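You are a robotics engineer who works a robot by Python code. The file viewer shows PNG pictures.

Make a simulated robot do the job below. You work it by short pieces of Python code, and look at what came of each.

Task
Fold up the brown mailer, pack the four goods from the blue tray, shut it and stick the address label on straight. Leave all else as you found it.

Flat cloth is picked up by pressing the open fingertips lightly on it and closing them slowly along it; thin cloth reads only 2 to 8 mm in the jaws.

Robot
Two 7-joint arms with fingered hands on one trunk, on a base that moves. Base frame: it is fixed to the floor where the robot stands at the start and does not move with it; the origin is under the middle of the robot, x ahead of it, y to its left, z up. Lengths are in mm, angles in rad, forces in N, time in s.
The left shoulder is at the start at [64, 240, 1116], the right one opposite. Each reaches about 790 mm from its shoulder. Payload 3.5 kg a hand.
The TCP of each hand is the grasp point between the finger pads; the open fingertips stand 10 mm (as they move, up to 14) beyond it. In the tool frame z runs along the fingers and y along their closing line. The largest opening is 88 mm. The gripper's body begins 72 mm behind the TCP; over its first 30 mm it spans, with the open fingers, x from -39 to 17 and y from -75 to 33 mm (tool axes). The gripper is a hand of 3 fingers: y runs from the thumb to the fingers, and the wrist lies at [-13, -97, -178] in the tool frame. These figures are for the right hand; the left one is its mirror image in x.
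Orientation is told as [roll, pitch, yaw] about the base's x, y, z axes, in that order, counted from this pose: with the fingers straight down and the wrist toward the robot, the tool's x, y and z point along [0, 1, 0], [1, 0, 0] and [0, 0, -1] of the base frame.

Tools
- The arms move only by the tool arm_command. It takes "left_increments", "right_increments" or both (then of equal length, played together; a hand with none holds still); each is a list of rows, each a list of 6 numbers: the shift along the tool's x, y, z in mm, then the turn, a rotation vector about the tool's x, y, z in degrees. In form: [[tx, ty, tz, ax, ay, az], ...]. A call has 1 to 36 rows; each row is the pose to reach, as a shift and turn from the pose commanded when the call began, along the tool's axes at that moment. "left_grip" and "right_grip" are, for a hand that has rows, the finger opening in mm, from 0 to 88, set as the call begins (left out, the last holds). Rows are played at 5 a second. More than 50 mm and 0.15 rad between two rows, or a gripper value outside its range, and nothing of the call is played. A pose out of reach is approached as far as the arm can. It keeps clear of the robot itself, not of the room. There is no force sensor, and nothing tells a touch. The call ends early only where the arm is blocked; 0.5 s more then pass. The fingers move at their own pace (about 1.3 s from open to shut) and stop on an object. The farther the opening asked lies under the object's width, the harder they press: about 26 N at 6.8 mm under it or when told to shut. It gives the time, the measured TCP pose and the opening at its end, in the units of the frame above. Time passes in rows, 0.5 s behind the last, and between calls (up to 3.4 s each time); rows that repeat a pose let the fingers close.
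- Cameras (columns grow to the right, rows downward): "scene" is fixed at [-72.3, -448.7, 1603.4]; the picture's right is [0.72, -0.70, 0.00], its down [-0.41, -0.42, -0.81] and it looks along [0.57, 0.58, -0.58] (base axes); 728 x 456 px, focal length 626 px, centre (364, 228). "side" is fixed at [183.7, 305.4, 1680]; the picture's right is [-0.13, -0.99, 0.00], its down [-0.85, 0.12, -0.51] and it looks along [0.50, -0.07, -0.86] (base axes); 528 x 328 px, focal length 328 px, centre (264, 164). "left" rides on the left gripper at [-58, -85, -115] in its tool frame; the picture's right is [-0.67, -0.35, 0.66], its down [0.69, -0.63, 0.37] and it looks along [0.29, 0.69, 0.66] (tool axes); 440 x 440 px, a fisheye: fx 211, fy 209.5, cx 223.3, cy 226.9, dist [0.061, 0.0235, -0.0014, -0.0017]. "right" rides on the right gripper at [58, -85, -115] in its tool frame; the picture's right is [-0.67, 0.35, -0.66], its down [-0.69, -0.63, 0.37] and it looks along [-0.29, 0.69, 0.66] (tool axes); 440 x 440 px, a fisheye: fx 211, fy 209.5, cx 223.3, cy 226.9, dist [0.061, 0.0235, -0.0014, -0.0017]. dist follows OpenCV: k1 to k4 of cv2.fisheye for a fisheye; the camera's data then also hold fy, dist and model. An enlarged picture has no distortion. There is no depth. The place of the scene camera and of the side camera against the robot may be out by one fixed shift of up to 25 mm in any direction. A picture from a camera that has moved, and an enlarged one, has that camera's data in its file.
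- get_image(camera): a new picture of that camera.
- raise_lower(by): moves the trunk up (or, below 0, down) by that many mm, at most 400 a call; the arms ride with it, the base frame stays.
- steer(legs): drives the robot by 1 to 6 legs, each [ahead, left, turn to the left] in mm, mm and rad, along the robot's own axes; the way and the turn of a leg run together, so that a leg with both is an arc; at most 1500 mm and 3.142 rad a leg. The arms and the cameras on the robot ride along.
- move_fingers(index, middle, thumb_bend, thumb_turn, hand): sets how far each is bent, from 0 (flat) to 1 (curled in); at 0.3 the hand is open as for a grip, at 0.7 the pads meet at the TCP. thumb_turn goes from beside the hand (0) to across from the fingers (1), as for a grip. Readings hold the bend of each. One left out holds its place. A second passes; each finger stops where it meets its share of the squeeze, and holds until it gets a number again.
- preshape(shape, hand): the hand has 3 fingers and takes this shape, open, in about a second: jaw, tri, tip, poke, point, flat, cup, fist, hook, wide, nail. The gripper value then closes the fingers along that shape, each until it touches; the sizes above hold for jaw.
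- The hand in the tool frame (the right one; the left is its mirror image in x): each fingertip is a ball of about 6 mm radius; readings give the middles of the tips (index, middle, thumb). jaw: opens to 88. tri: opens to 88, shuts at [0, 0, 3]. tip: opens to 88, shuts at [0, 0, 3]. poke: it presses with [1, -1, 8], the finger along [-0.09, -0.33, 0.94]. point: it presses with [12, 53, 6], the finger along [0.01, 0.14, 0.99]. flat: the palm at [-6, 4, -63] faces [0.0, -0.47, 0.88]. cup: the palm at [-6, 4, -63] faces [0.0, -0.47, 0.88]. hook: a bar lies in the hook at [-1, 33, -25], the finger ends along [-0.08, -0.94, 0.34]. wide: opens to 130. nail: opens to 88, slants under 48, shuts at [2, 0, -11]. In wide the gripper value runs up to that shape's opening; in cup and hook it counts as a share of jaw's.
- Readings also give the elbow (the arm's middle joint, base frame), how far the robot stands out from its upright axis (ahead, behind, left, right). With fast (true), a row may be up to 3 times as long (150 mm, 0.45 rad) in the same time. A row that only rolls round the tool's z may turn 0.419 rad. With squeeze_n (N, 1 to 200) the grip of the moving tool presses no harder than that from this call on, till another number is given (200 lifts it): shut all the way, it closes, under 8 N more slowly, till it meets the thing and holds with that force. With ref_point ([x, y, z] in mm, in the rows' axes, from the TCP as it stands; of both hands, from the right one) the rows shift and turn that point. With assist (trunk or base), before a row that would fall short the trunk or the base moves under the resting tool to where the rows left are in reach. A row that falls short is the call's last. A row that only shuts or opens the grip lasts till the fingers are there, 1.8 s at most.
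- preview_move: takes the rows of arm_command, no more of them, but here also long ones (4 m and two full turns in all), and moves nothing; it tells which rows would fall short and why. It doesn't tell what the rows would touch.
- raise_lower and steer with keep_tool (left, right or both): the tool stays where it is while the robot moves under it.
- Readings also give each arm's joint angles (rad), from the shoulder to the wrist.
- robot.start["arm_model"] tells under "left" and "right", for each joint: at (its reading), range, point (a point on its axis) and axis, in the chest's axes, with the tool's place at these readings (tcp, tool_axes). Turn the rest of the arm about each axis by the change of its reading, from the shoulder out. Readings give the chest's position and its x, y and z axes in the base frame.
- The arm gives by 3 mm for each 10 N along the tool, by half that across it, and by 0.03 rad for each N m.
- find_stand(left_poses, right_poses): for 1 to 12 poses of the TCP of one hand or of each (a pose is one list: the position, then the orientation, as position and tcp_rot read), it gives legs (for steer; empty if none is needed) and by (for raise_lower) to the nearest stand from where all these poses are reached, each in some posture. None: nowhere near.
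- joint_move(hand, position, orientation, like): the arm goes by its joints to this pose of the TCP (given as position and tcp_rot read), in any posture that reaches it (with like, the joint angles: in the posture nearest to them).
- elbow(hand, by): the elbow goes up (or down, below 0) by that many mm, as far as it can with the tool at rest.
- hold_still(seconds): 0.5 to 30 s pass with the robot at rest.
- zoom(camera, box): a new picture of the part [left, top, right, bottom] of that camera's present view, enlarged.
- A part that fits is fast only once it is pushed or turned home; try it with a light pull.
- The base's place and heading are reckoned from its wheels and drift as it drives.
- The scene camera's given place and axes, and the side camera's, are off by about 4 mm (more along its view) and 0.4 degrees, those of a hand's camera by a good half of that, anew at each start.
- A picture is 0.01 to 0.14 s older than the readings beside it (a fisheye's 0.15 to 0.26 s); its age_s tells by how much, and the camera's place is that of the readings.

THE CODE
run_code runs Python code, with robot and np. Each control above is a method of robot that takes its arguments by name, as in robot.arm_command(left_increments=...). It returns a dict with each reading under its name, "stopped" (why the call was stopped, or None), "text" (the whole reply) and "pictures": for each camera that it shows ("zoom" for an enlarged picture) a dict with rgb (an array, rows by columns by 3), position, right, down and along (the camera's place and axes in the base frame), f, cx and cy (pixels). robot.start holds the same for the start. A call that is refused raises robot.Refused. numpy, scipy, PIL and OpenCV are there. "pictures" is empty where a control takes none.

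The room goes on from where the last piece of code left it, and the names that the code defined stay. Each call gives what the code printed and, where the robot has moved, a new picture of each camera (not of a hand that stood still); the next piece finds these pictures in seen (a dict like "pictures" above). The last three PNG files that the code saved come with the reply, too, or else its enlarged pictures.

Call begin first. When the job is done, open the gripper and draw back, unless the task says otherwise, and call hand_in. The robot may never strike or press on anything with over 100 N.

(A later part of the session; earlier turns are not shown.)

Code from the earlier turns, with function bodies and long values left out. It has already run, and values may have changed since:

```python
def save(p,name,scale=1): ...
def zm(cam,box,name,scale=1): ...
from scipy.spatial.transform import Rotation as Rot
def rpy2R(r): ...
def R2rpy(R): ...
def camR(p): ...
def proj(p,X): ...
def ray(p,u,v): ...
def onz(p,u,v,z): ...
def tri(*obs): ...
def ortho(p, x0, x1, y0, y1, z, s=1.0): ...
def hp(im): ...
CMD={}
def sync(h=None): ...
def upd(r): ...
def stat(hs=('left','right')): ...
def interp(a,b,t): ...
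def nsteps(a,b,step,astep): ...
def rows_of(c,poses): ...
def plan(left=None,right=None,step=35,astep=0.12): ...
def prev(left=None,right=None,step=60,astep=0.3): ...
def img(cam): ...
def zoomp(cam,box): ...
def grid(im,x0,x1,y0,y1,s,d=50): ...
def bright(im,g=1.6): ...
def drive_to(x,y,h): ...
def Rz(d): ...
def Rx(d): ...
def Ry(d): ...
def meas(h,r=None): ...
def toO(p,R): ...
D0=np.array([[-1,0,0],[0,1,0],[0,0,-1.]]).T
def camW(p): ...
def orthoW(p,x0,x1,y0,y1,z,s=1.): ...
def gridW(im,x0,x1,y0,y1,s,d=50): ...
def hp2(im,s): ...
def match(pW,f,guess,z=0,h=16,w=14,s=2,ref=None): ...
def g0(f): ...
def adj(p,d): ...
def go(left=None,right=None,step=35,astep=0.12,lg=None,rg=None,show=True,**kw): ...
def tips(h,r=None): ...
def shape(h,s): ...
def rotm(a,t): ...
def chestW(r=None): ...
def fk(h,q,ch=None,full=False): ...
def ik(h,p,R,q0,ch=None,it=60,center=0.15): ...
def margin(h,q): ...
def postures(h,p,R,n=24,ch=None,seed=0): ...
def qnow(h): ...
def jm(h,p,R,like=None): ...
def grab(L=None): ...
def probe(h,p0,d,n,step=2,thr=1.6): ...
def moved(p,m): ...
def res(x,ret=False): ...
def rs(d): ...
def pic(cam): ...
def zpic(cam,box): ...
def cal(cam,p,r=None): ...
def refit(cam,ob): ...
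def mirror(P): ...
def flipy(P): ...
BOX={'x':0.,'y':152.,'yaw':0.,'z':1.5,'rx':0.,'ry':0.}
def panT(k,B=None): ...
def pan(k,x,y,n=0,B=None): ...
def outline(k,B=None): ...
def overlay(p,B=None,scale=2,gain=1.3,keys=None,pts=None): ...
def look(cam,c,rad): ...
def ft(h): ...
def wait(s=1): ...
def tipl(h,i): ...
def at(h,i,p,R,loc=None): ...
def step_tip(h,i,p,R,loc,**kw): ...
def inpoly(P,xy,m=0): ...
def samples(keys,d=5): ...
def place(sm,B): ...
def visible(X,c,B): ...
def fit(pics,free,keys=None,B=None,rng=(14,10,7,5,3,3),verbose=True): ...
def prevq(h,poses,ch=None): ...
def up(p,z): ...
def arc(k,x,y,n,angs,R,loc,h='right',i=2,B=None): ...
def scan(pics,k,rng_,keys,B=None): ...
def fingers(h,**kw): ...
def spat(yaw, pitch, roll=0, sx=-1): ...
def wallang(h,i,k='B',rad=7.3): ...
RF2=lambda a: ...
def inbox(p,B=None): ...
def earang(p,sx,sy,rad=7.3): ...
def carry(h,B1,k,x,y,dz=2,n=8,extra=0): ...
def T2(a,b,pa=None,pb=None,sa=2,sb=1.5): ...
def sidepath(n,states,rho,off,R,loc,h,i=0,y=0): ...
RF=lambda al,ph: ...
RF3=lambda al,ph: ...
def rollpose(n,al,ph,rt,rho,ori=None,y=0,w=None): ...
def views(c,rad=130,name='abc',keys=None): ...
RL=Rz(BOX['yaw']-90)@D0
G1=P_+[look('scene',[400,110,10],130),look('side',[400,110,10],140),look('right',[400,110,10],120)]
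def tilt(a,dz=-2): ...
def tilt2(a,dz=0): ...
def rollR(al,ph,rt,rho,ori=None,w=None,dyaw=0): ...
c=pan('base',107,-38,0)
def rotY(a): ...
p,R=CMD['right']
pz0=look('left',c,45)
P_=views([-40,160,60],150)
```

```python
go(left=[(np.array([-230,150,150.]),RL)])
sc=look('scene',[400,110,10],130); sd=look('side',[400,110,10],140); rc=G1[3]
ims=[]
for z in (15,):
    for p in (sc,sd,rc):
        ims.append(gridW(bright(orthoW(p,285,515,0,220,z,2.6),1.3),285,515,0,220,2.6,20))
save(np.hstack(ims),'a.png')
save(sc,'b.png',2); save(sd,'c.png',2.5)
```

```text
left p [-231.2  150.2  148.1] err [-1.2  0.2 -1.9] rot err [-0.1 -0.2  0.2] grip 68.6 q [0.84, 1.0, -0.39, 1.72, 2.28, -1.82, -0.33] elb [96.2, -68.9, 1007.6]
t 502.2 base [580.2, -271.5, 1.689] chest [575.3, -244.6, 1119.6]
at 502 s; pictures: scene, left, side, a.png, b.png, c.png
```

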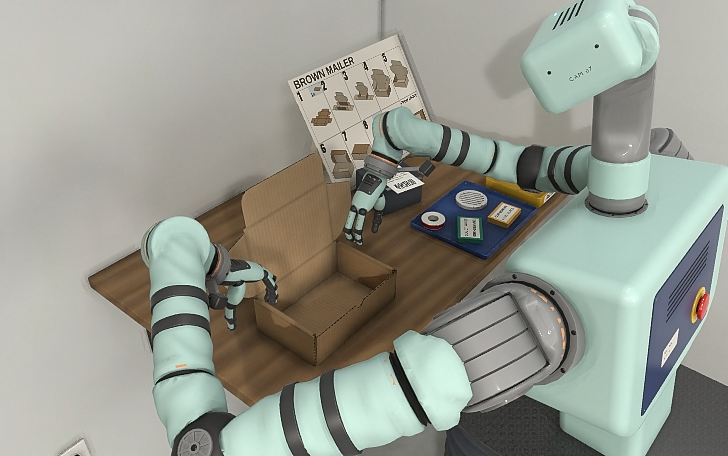

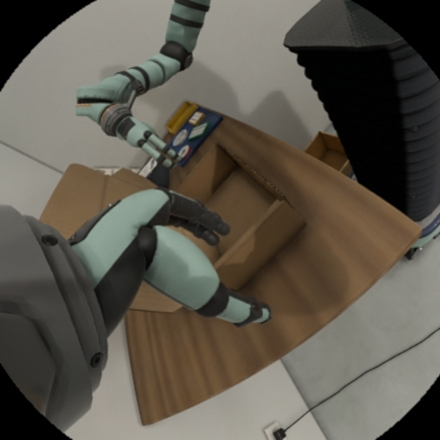

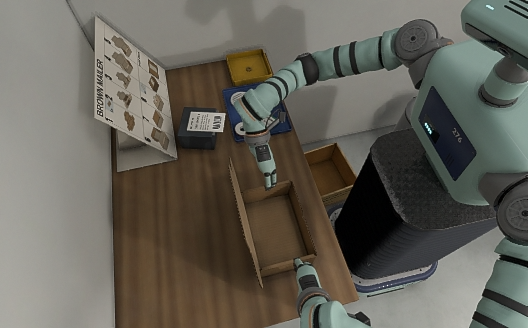

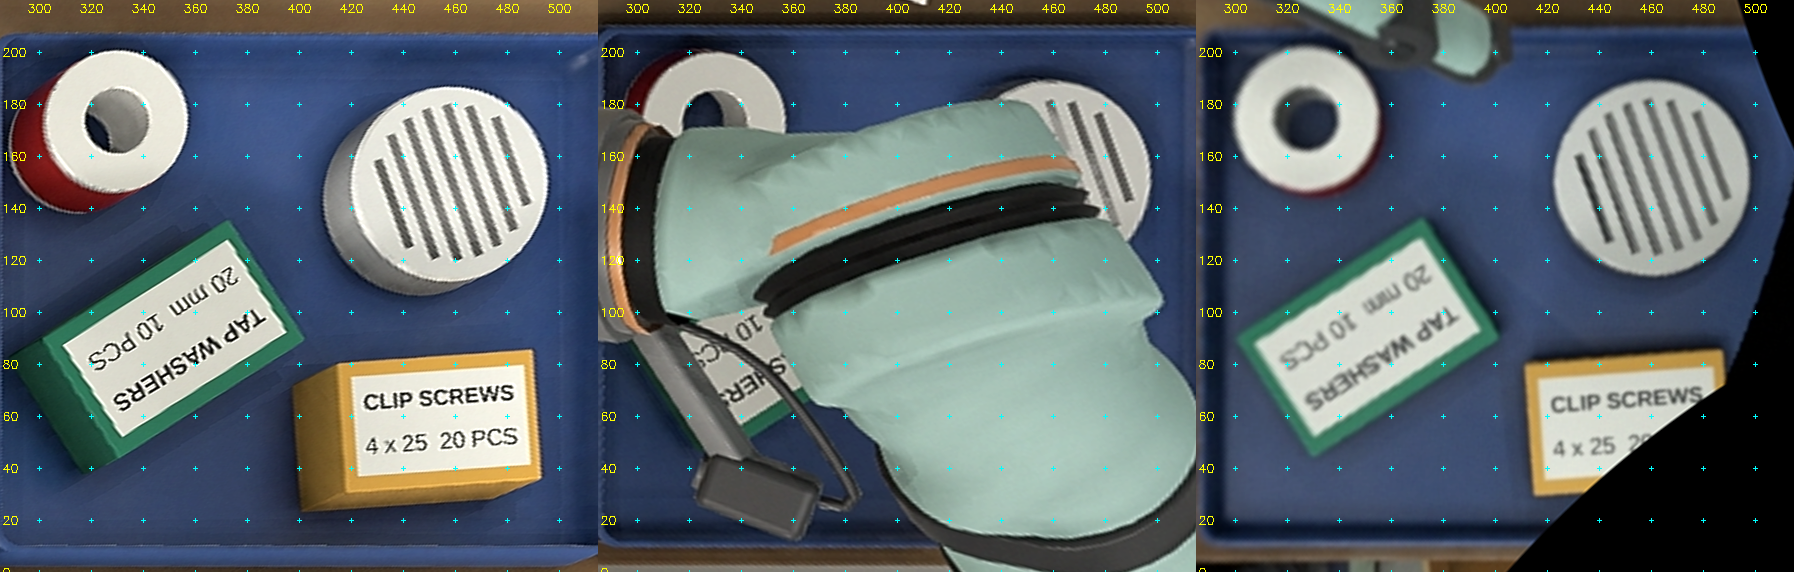

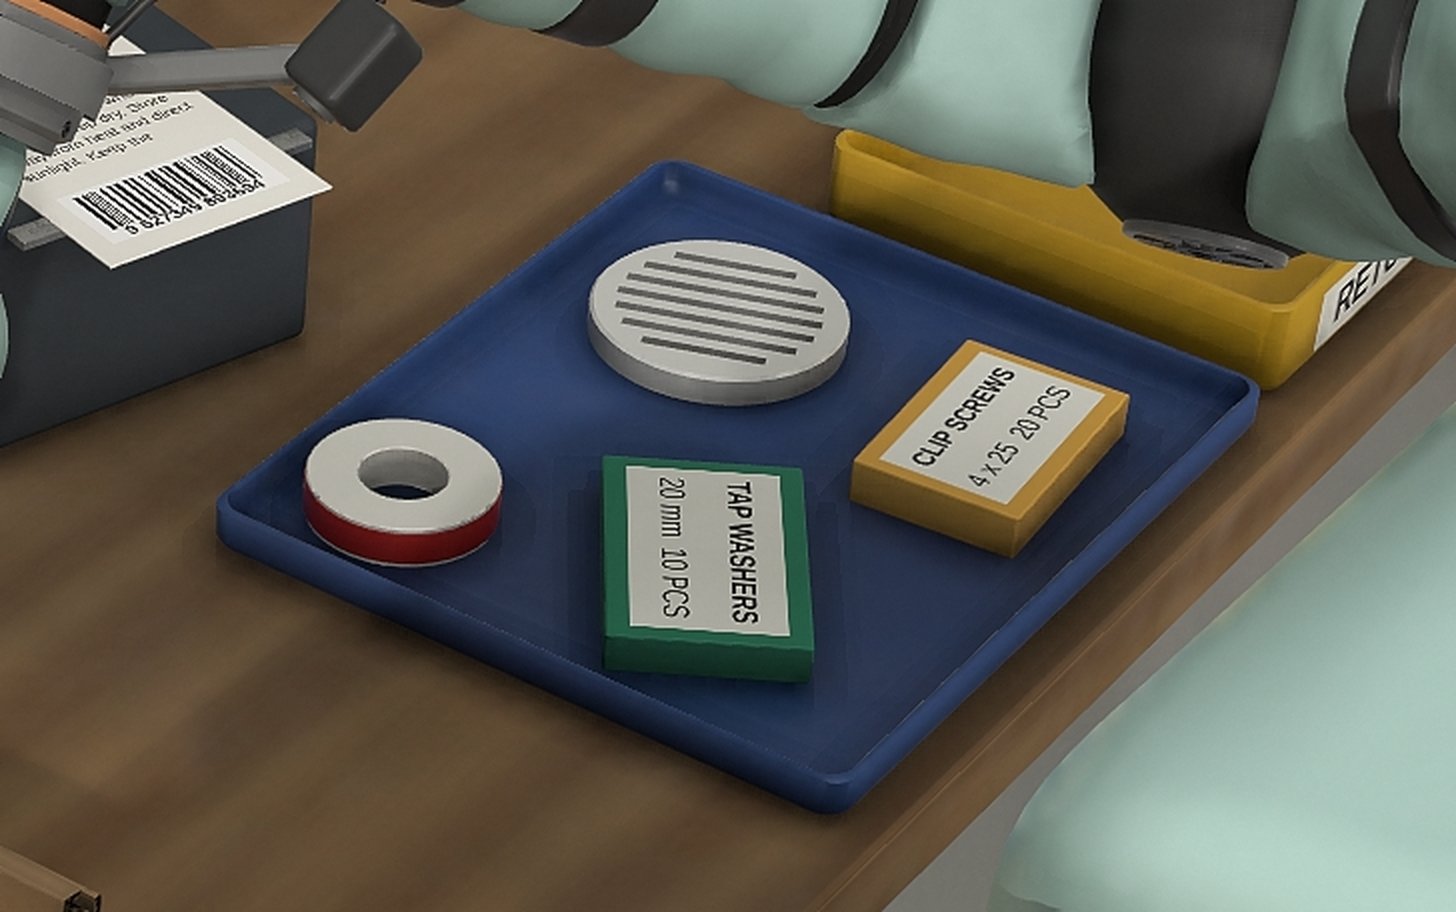

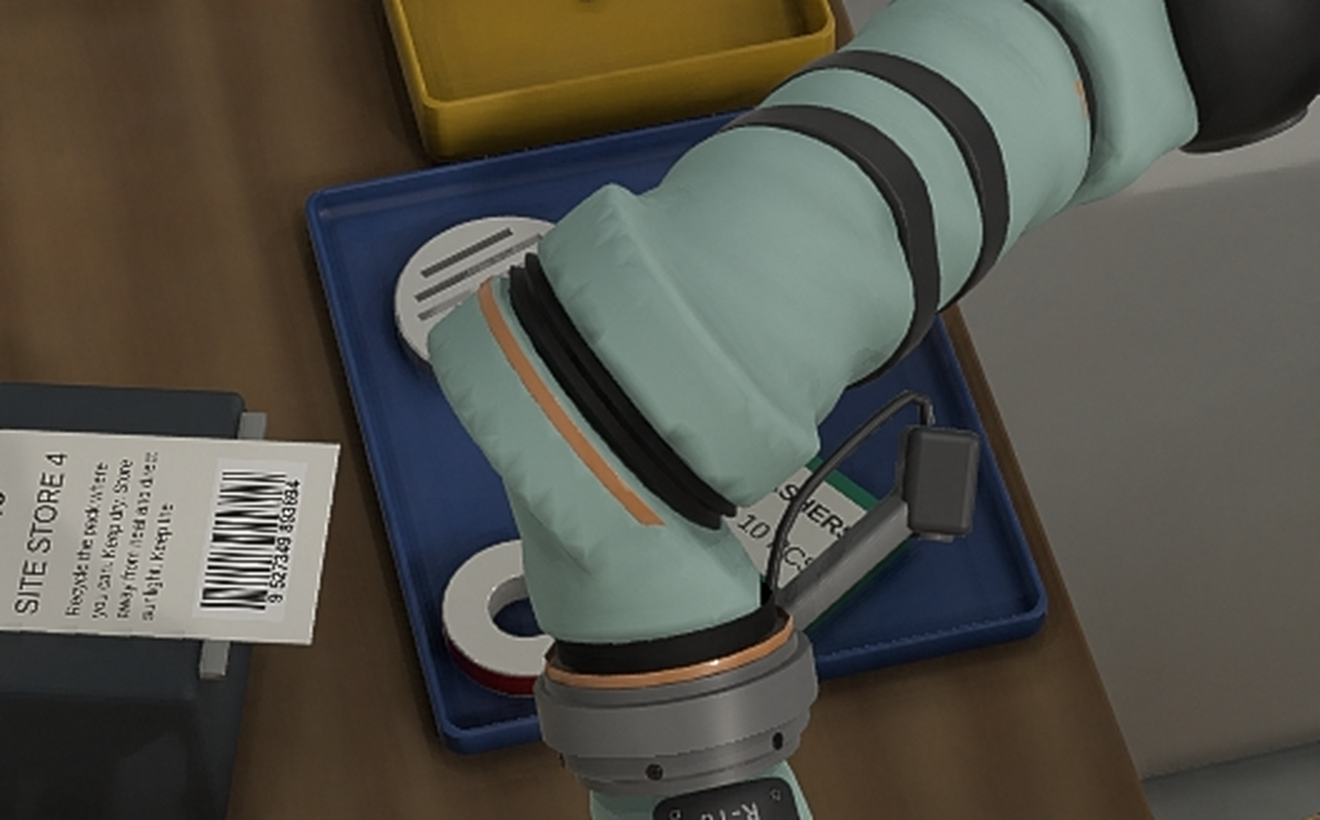

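```python
GD=dict(green=(351.5,89.6,32.7),orange=(451.5,58,4.3),grate=(459.5,151,90),tape=(328,174,0))
def Pz(x,y,z,yaw): return (np.array([x,y,z],float),Rz(yaw)@D0)
print(prevq('right',[Pz(200,130,130,60),Pz(351.5,89.6,120,32.7),Pz(351.5,89.6,13,32.7)]))
print(prevq('right',[Pz(200,130,130,60),Pz(451.5,58,120,30),Pz(451.5,58,120,4.3),Pz(451.5,58,13,4.3)]))
print(prevq('right',[Pz(200,130,130,80),Pz(451.5,58,120,94.3),Pz(451.5,58,13,94.3)]))
print(prevq('right',[Pz(200,130,130,80),Pz(459.5,151,120,60),Pz(459.5,151,13,60)]))
print(prevq('right',[Pz(200,130,130,80),Pz(-90,168,120,90),Pz(-90,168,13,90)]))
print(prevq('right',[Pz(200,130,130,40),Pz(-90,168,120,0),Pz(-90,168,13,0)]))
go(right=[Pz(200,130,130,70),Pz(351.5,89.6,100,32.7)],rg=70)
go(right=[Pz(351.5,89.6,40,32.7)],step=20)
print(tips('right'))
def show3(c,rad=70,h='right',gain=1.3,pts=None):
    ps=[look('scene',c,rad),look('side',c,rad*1.15),pic(h)]
    for p,n,s in zip(ps,'abc',(1.3,1.8,2)):
        save(overlay(p,scale=s,keys=[],gain=gain,pts=pts),n+'.png')
    return ps
P_=show3([351,90,25],80)
```

```text
[(np.float64(0.58), np.float64(0.0)), (np.float64(0.51), np.float64(0.0)), (np.float64(0.65), np.float64(0.0))]
[(np.float64(0.58), np.float64(0.0)), (np.float64(0.69), np.float64(0.0)), (np.float64(0.51), np.float64(0.0)), (np.float64(0.64), np.float64(0.0))]
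[(np.float64(0.72), np.float64(0.0)), (np.float64(0.18), np.float64(0.0)), (np.float64(0.44), np.float64(0.0))]
[(np.float64(0.72), np.float64(0.0)), (np.float64(0.57), np.float64(0.0)), (np.float64(0.8), np.float64(0.0))]
[(np.float64(0.72), np.float64(0.0)), (np.float64(0.7), np.float64(0.0)), (np.float64(0.6), np.float64(0.0))]
[(np.float64(0.44), np.float64(0.0)), (np.float64(0.61), np.float64(0.0)), (np.float64(0.57), np.float64(0.0))]
right p [349.8  89.1 100.5] err [-1.7 -0.5  0.5] rot err [-0.4  0.2  0.1] grip 70.1 q [0.16, 1.2, 0.04, 2.0, 1.72, -1.3, 0.16] elb [1083.3, -109.7, 1004.7]
t 504.8 base [580.2, -271.5, 1.689] chest [575.0, -245.0, 1120.2]
right p [349.6  88.5  39.4] err [-1.9 -1.1 -0.6] rot err [-0.4  0.2  0.2] grip 70.1 q [0.14, 1.06, -0.03, 1.91, 1.58, -1.24, 0.04] elb [1064.3, -118.3, 965.1]
t 505.9 base [580.2, -271.5, 1.689] chest [575.5, -246.9, 1121.0]
[[322.8 120.1  35.4]
 [335.7 128.4  37.4]
 [372.   52.3  37.4]]
at 506 s; pictures: scene, right, side, a.png, b.png, c.png
```

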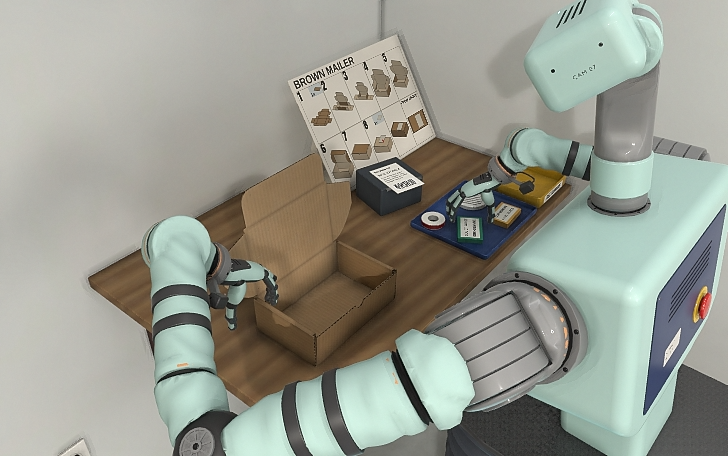

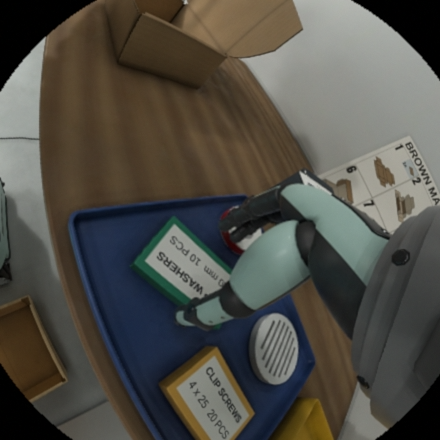

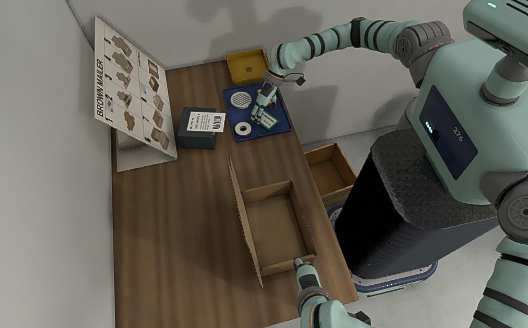

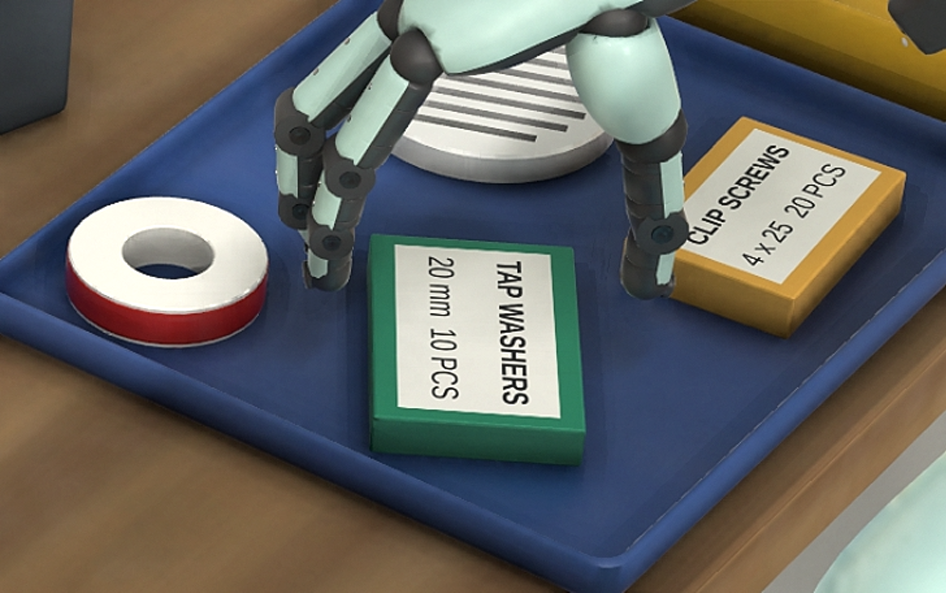

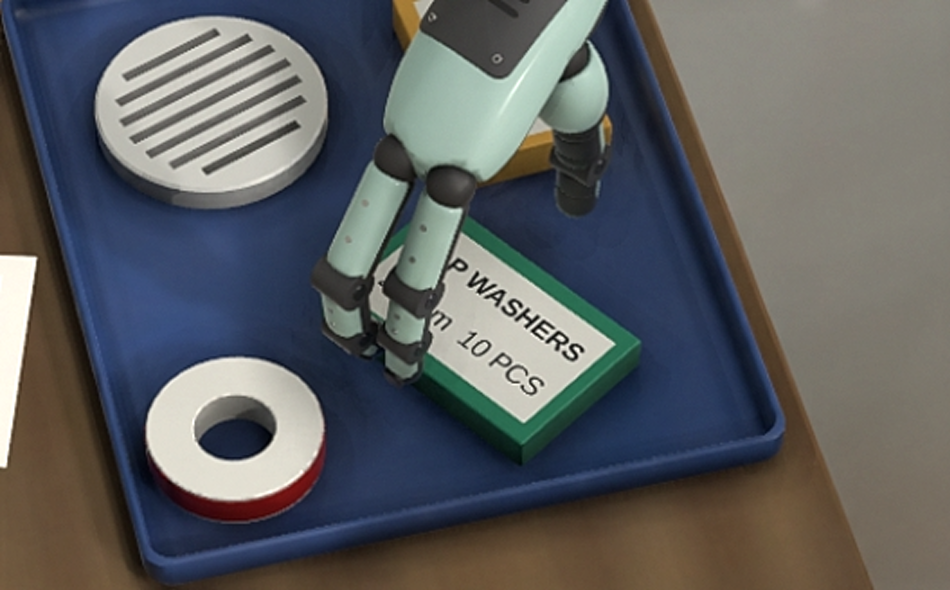

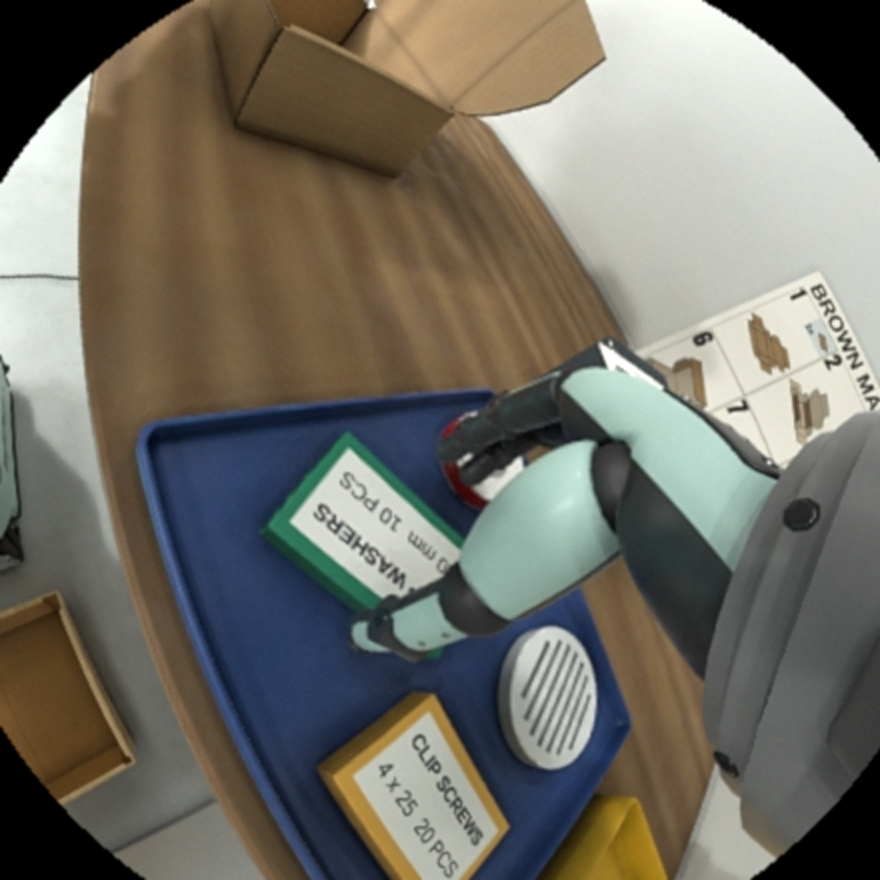

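```python
go(right=[Pz(352.5,90.3,20,32.7),Pz(352.5,90.3,13,32.7)],step=7)
print(tips('right'))
go(right=[CMD['right']]*5,rg=0,squeeze_n=14)
print(tips('right'))
go(right=[Pz(352.5,90.3,45,32.7)],step=8)
P_=show3([351,90,35],80)
```

```text
right p [350.4  87.5  13.9] err [-2.1 -2.8  0.9] rot err [-0.2  0.3  0.1] grip 69.9 q [0.13, 1.01, -0.05, 1.87, 1.54, -1.2, -0.02] elb [1057.5, -119.4, 949.7]
t 507.0 base [580.2, -271.5, 1.689] chest [575.2, -247.2, 1121.0]
[[323.6 119.2  10.1]
 [336.5 127.5  12.1]
 [372.7  51.4  11.8]]
right p [350.3  87.5  14. ] err [-2.2 -2.8  1. ] rot err [-0.2  0.3  0.1] grip 49.6 q [0.13, 1.01, -0.05, 1.87, 1.54, -1.2, -0.02] elb [1057.5, -119.4, 949.7]
t 508.8 base [580.2, -271.5, 1.689] chest [575.2, -247.1, 1121.0]
[[328.8 112.   12.4]
 [339.6 119.4  10.9]
 [366.4  63.8  10.7]]
right p [351.3  88.2  44.7] err [-1.2 -2.1 -0.3] rot err [-0.4  0.2  0.3] grip 49.5 q [0.14, 1.08, -0.03, 1.92, 1.6, -1.23, 0.05] elb [1067.9, -116.3, 970.5]
t 510.1 base [580.2, -271.5, 1.689] chest [575.5, -246.7, 1120.9]
at 510 s; pictures: scene, right, side, a.png, b.png, c.png
```

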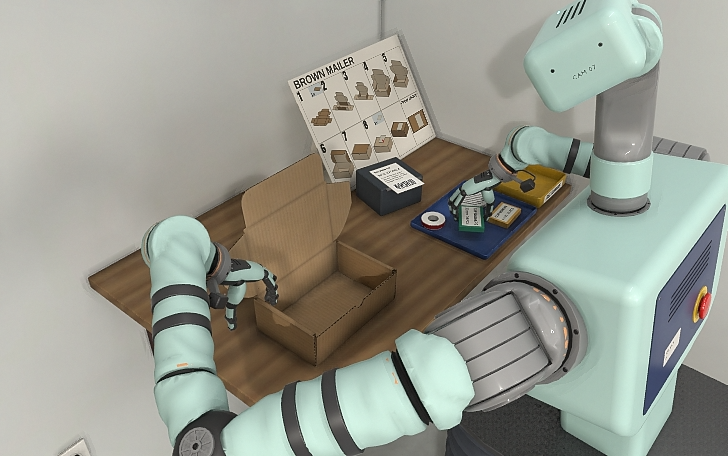

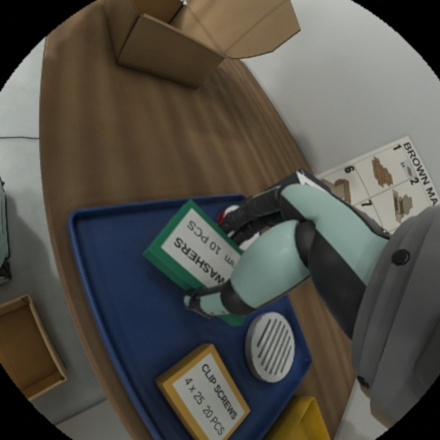

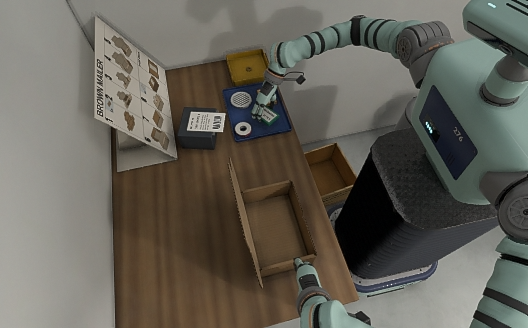

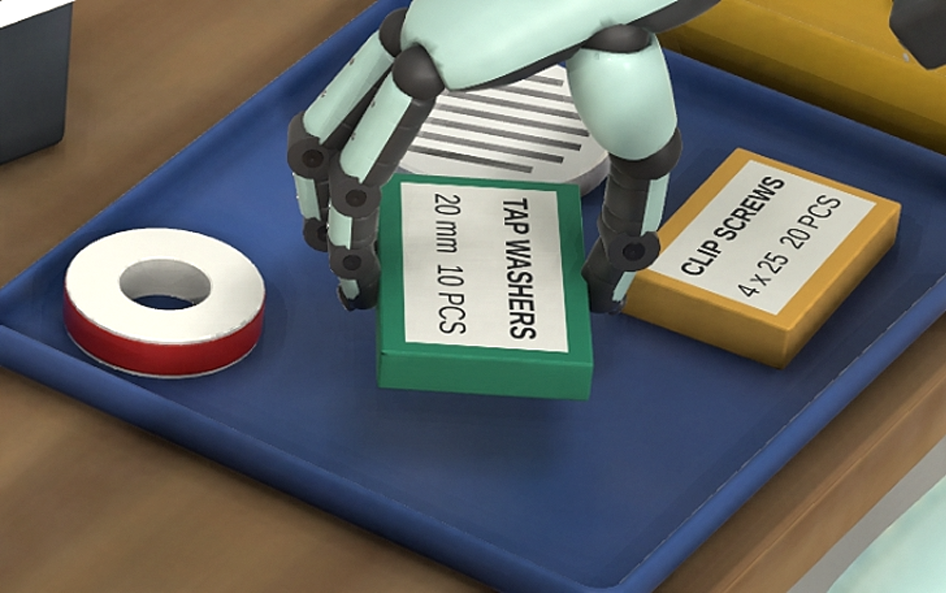

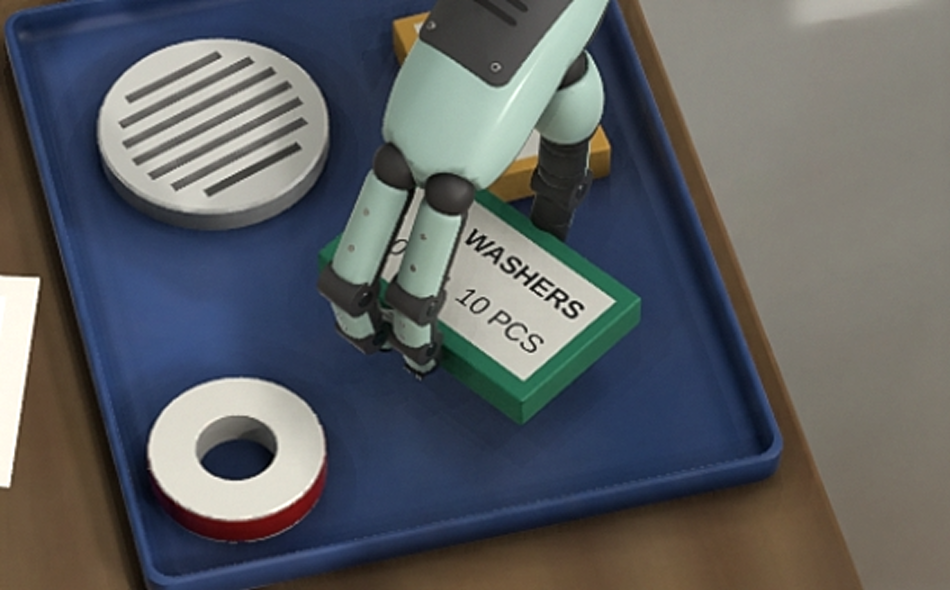

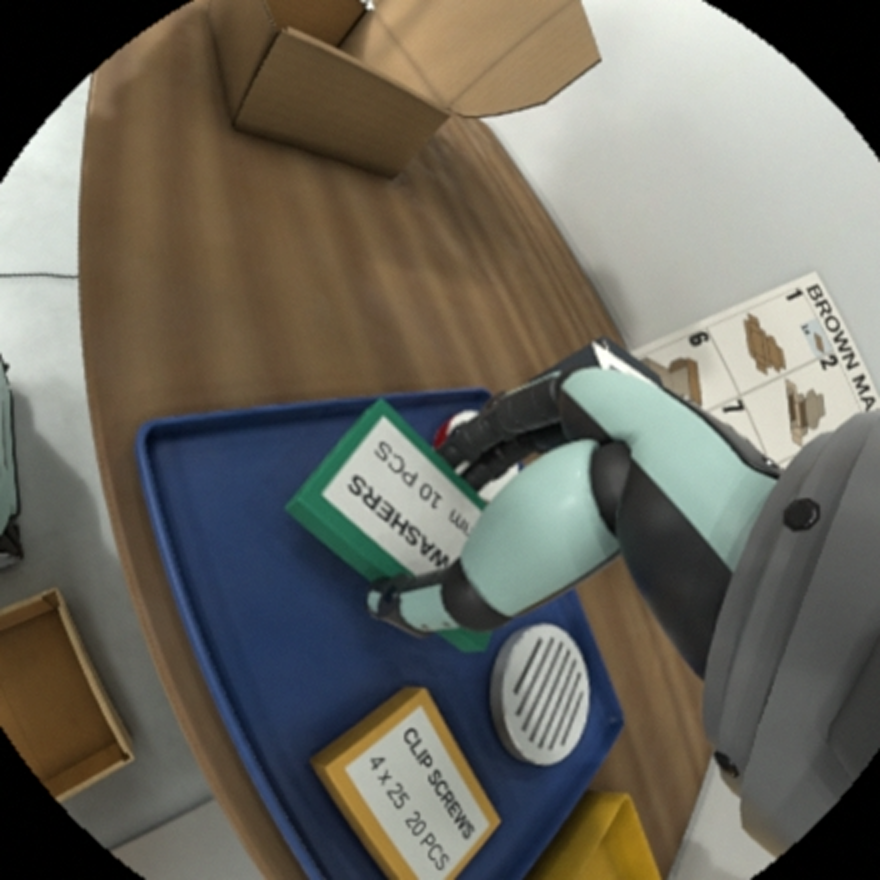

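```python
go(left=(np.array([-280,150,150.]),RL),right=[Pz(352.5,90.3,125,32.7)],step=25)
go(right=[Pz(150,140,125,70),Pz(-91,171,125,90)],step=30)
go(right=[Pz(-91,171,30,90)],step=15)
go(right=[Pz(-91,171,12.5,90)],step=5)
P_=show3([-90,170,35],100)
```

```text
left p [-278.   149.5  148.3] err [ 2.  -0.5 -1.7] rot err [-0.1 -0.2  0.2] grip 68.6 q [0.79, 1.08, -0.34, 1.66, 2.37, -1.86, -0.43] elb [79.4, -89.5, 1015.5]
right p [351.5  88.6 125.8] err [-1.  -1.7  0.8] rot err [-0.3  0.2  0.1] grip 49.5 q [0.17, 1.26, 0.07, 2.01, 1.78, -1.32, 0.2] elb [1086.9, -105.4, 1023.7]
t 511.3 base [580.2, -271.5, 1.689] chest [573.8, -245.2, 1118.8]
right p [-91.4 168.7 125.8] err [-0.4 -2.3  0.8] rot err [-0.3  0.2  0. ] grip 49.4 q [1.24, 0.28, -0.73, 1.33, 1.77, -1.6, -0.11] elb [767.6, 111.1, 994.1]
t 515.6 base [580.2, -271.5, 1.689] chest [573.3, -245.1, 1119.2]
right p [-93.4 169.4  31.1] err [-2.4 -1.6  1.1] rot err [-0.3  0.2  0.1] grip 47.5 q [1.11, 0.2, -0.76, 1.18, 1.63, -1.44, -0.34] elb [760.1, 84.1, 954.8]
t 517.4 base [580.2, -271.5, 1.689] chest [573.1, -245.1, 1119.2]
right p [-92.3 167.2  14. ] err [-1.3 -3.8  1.5] rot err [-0.3  0.2  0. ] grip 47.5 q [1.09, 0.18, -0.76, 1.14, 1.6, -1.41, -0.39] elb [758.4, 80.5, 942.9]
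t 518.6 base [580.2, -271.5, 1.689] chest [573.2, -245.2, 1119.2]
at 519 s; pictures: scene, right, left, side, a.png, b.png, c.png
```

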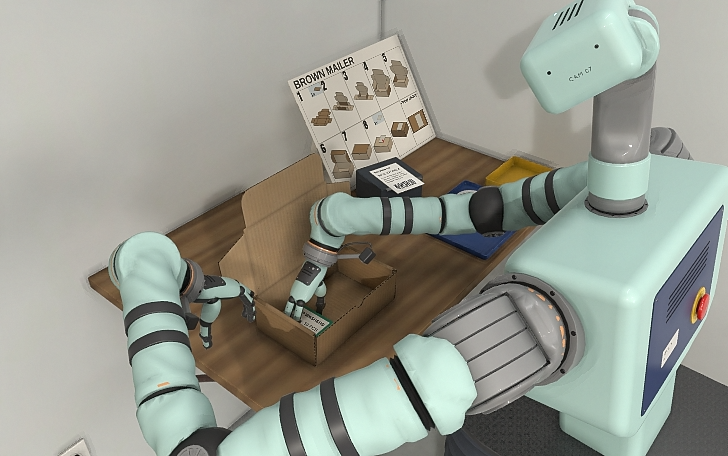

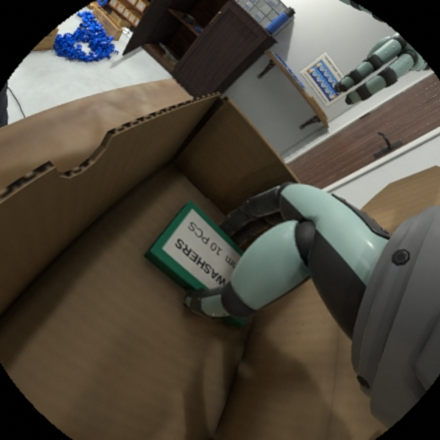

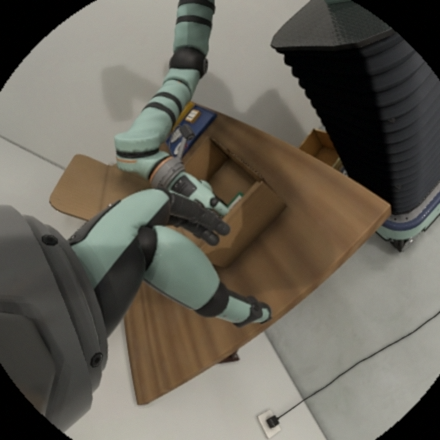

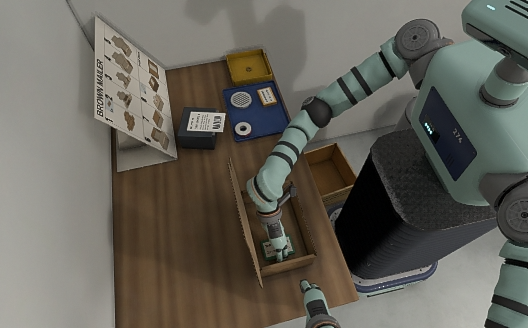

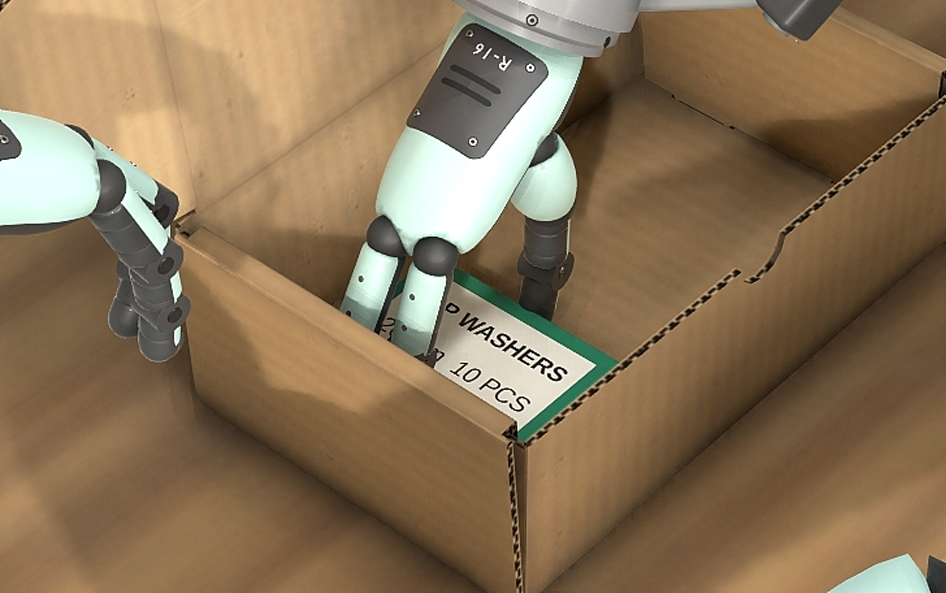

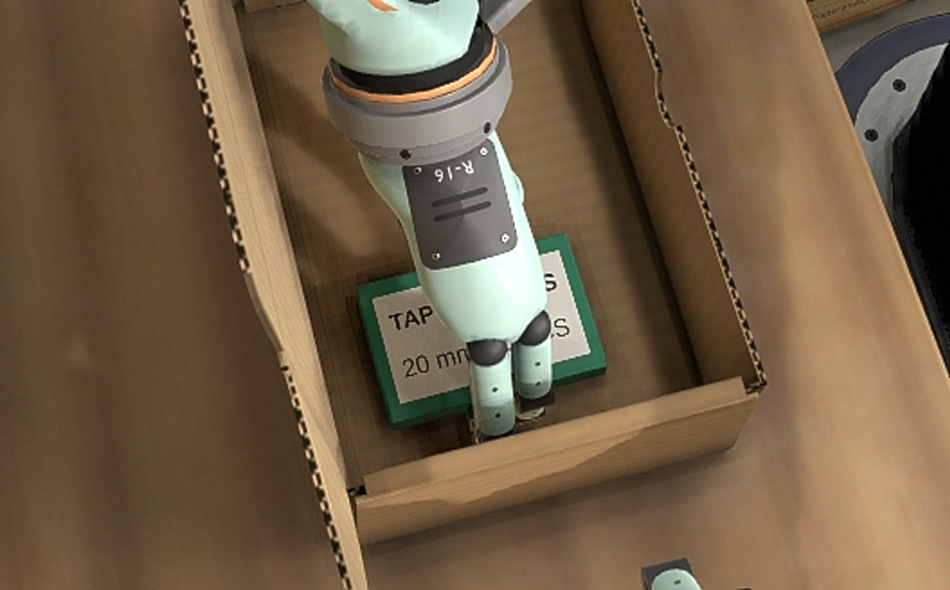

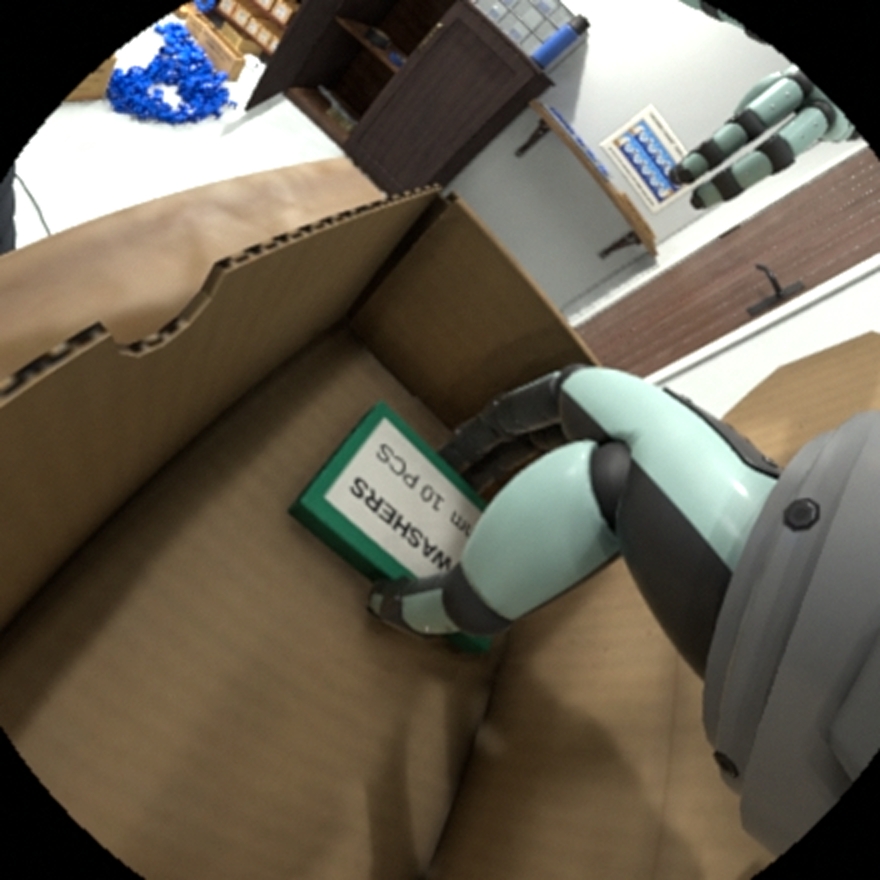

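```python
go(right=[CMD['right']]*4,rg=62)
go(right=[Pz(-91,171,125,90)],step=20)
go(right=[Pz(150,140,125,70),Pz(453,60,100,15),Pz(453,60,45,4.3)],step=35,rg=61)
go(right=[Pz(453,60,30,4.3)],step=8)
print(tips('right'))
P_=show3([451,58,25],70)
```

```text
right p [-92.4 167.2  14.3] err [-1.4 -3.8  1.8] rot err [-0.3  0.2  0. ] grip 62.0 q [1.09, 0.18, -0.76, 1.15, 1.6, -1.41, -0.39] elb [758.4, 80.5, 942.9]
t 520.4 base [580.2, -271.5, 1.689] chest [573.2, -245.2, 1119.2]
right p [-93.1 170.1 125.2] err [-2.1 -0.9  0.2] rot err [-0.3  0.2  0. ] grip 62.0 q [1.25, 0.28, -0.73, 1.32, 1.78, -1.59, -0.12] elb [768.2, 109.3, 994.2]
t 522.0 base [580.2, -271.5, 1.689] chest [573.2, -245.3, 1119.2]
right p [453.2  57.8  44.4] err [ 0.2 -2.2 -0.6] rot err [-0.1  0.1  0.1] grip 60.9 q [-0.13, 1.09, 0.21, 1.92, 1.38, -1.14, 0.39] elb [1082.4, -174.6, 981.7]
t 526.6 base [580.2, -271.5, 1.689] chest [576.8, -245.7, 1121.3]
right p [453.   59.8  28.7] err [ 0.  -0.2 -1.3] rot err [-0.1  0.1  0.2] grip 60.9 q [-0.12, 1.07, 0.18, 1.9, 1.35, -1.12, 0.36] elb [1078.5, -174.9, 974.6]
t 527.5 base [580.2, -271.5, 1.689] chest [576.8, -245.7, 1121.3]
[[444.8  96.3  25.5]
 [460.5  97.8  24.5]
 [455.4  22.7  26.6]]
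at 527 s; pictures: scene, right, side, a.png, b.png, c.png
```

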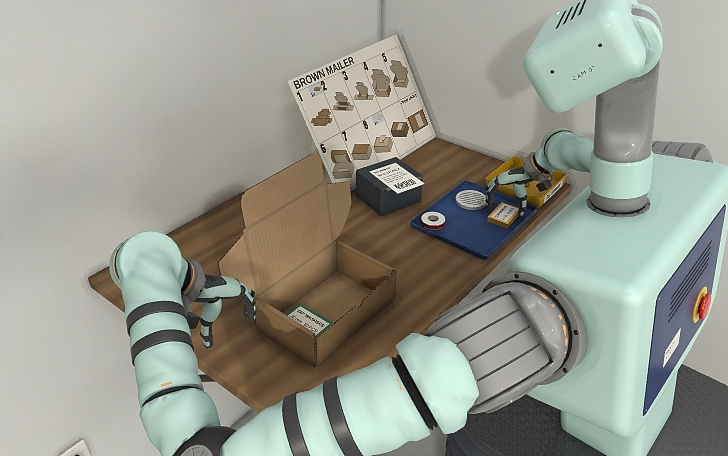

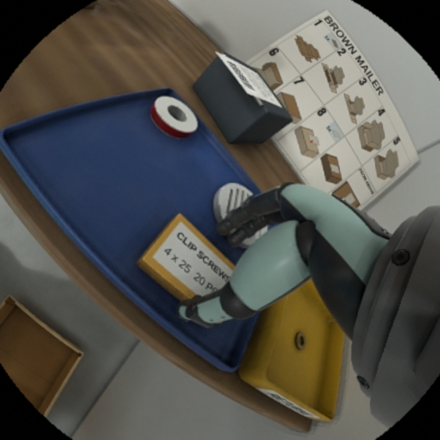

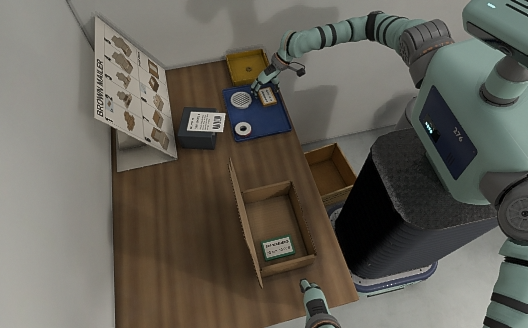

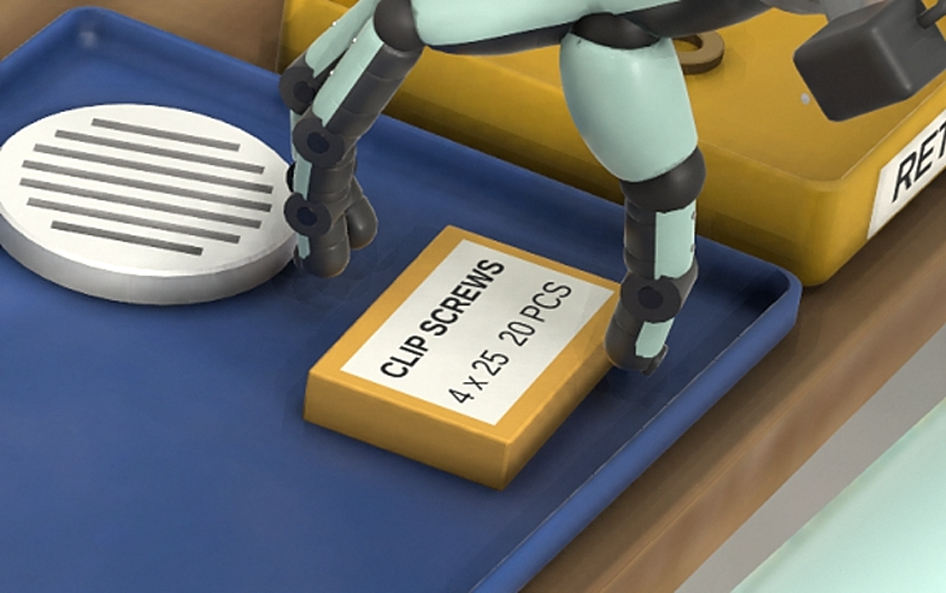

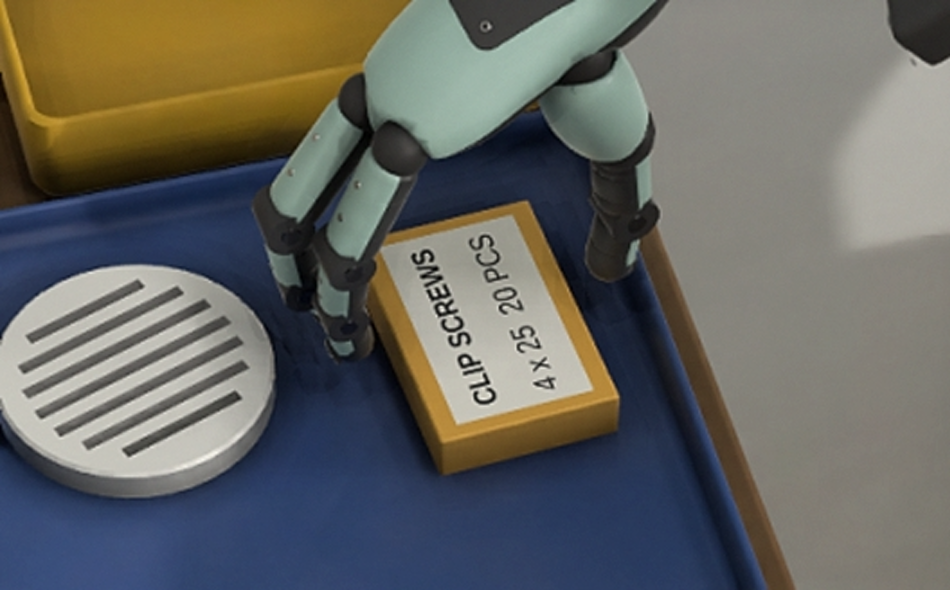

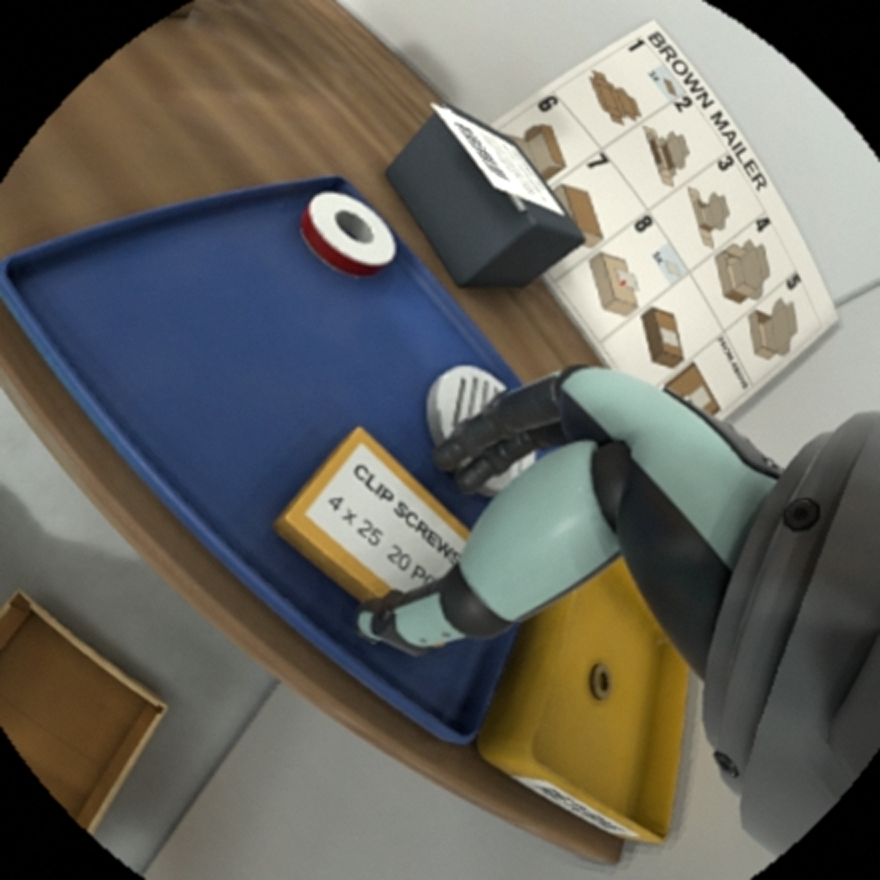

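```python
go(right=[Pz(452,60,15,4.3)],step=4)
print(tips('right'))
go(right=[CMD['right']]*5,rg=0,squeeze_n=14)
print(tips('right'))
go(right=[Pz(452,60,50,4.3)],step=8)
P_=show3([451,58,35],70)
```

```text
right p [451.4  59.   14.3] err [-0.6 -1.  -0.7] rot err [-0.1  0.1  0.2] grip 60.9 q [-0.11, 1.03, 0.17, 1.87, 1.32, -1.11, 0.33] elb [1072.2, -175.6, 966.3]
t 528.5 base [580.2, -271.5, 1.689] chest [574.6, -245.0, 1120.2]
[[443.2  95.5  11.1]
 [458.8  97.   10.1]
 [453.8  21.9  12.2]]
right p [451.4  59.3  14.4] err [-0.6 -0.7 -0.6] rot err [-0.1  0.1  0.2] grip 43.5 q [-0.11, 1.03, 0.17, 1.87, 1.32, -1.11, 0.34] elb [1072.2, -175.6, 966.3]
t 530.1 base [580.2, -271.5, 1.689] chest [574.5, -244.9, 1120.2]
[[444.2  86.8  11. ]
 [460.3  88.5  11. ]
 [454.2  31.1  11.8]]
right p [451.1  59.4  48.7] err [-0.9 -0.6 -1.3] rot err [-0.1  0.1  0.2] grip 43.5 q [-0.13, 1.1, 0.22, 1.93, 1.39, -1.15, 0.4] elb [1084.2, -171.7, 985.2]
t 531.5 base [580.2, -271.5, 1.689] chest [574.5, -244.9, 1120.3]
at 531 s; pictures: scene, right, side, a.png, b.png, c.png
```

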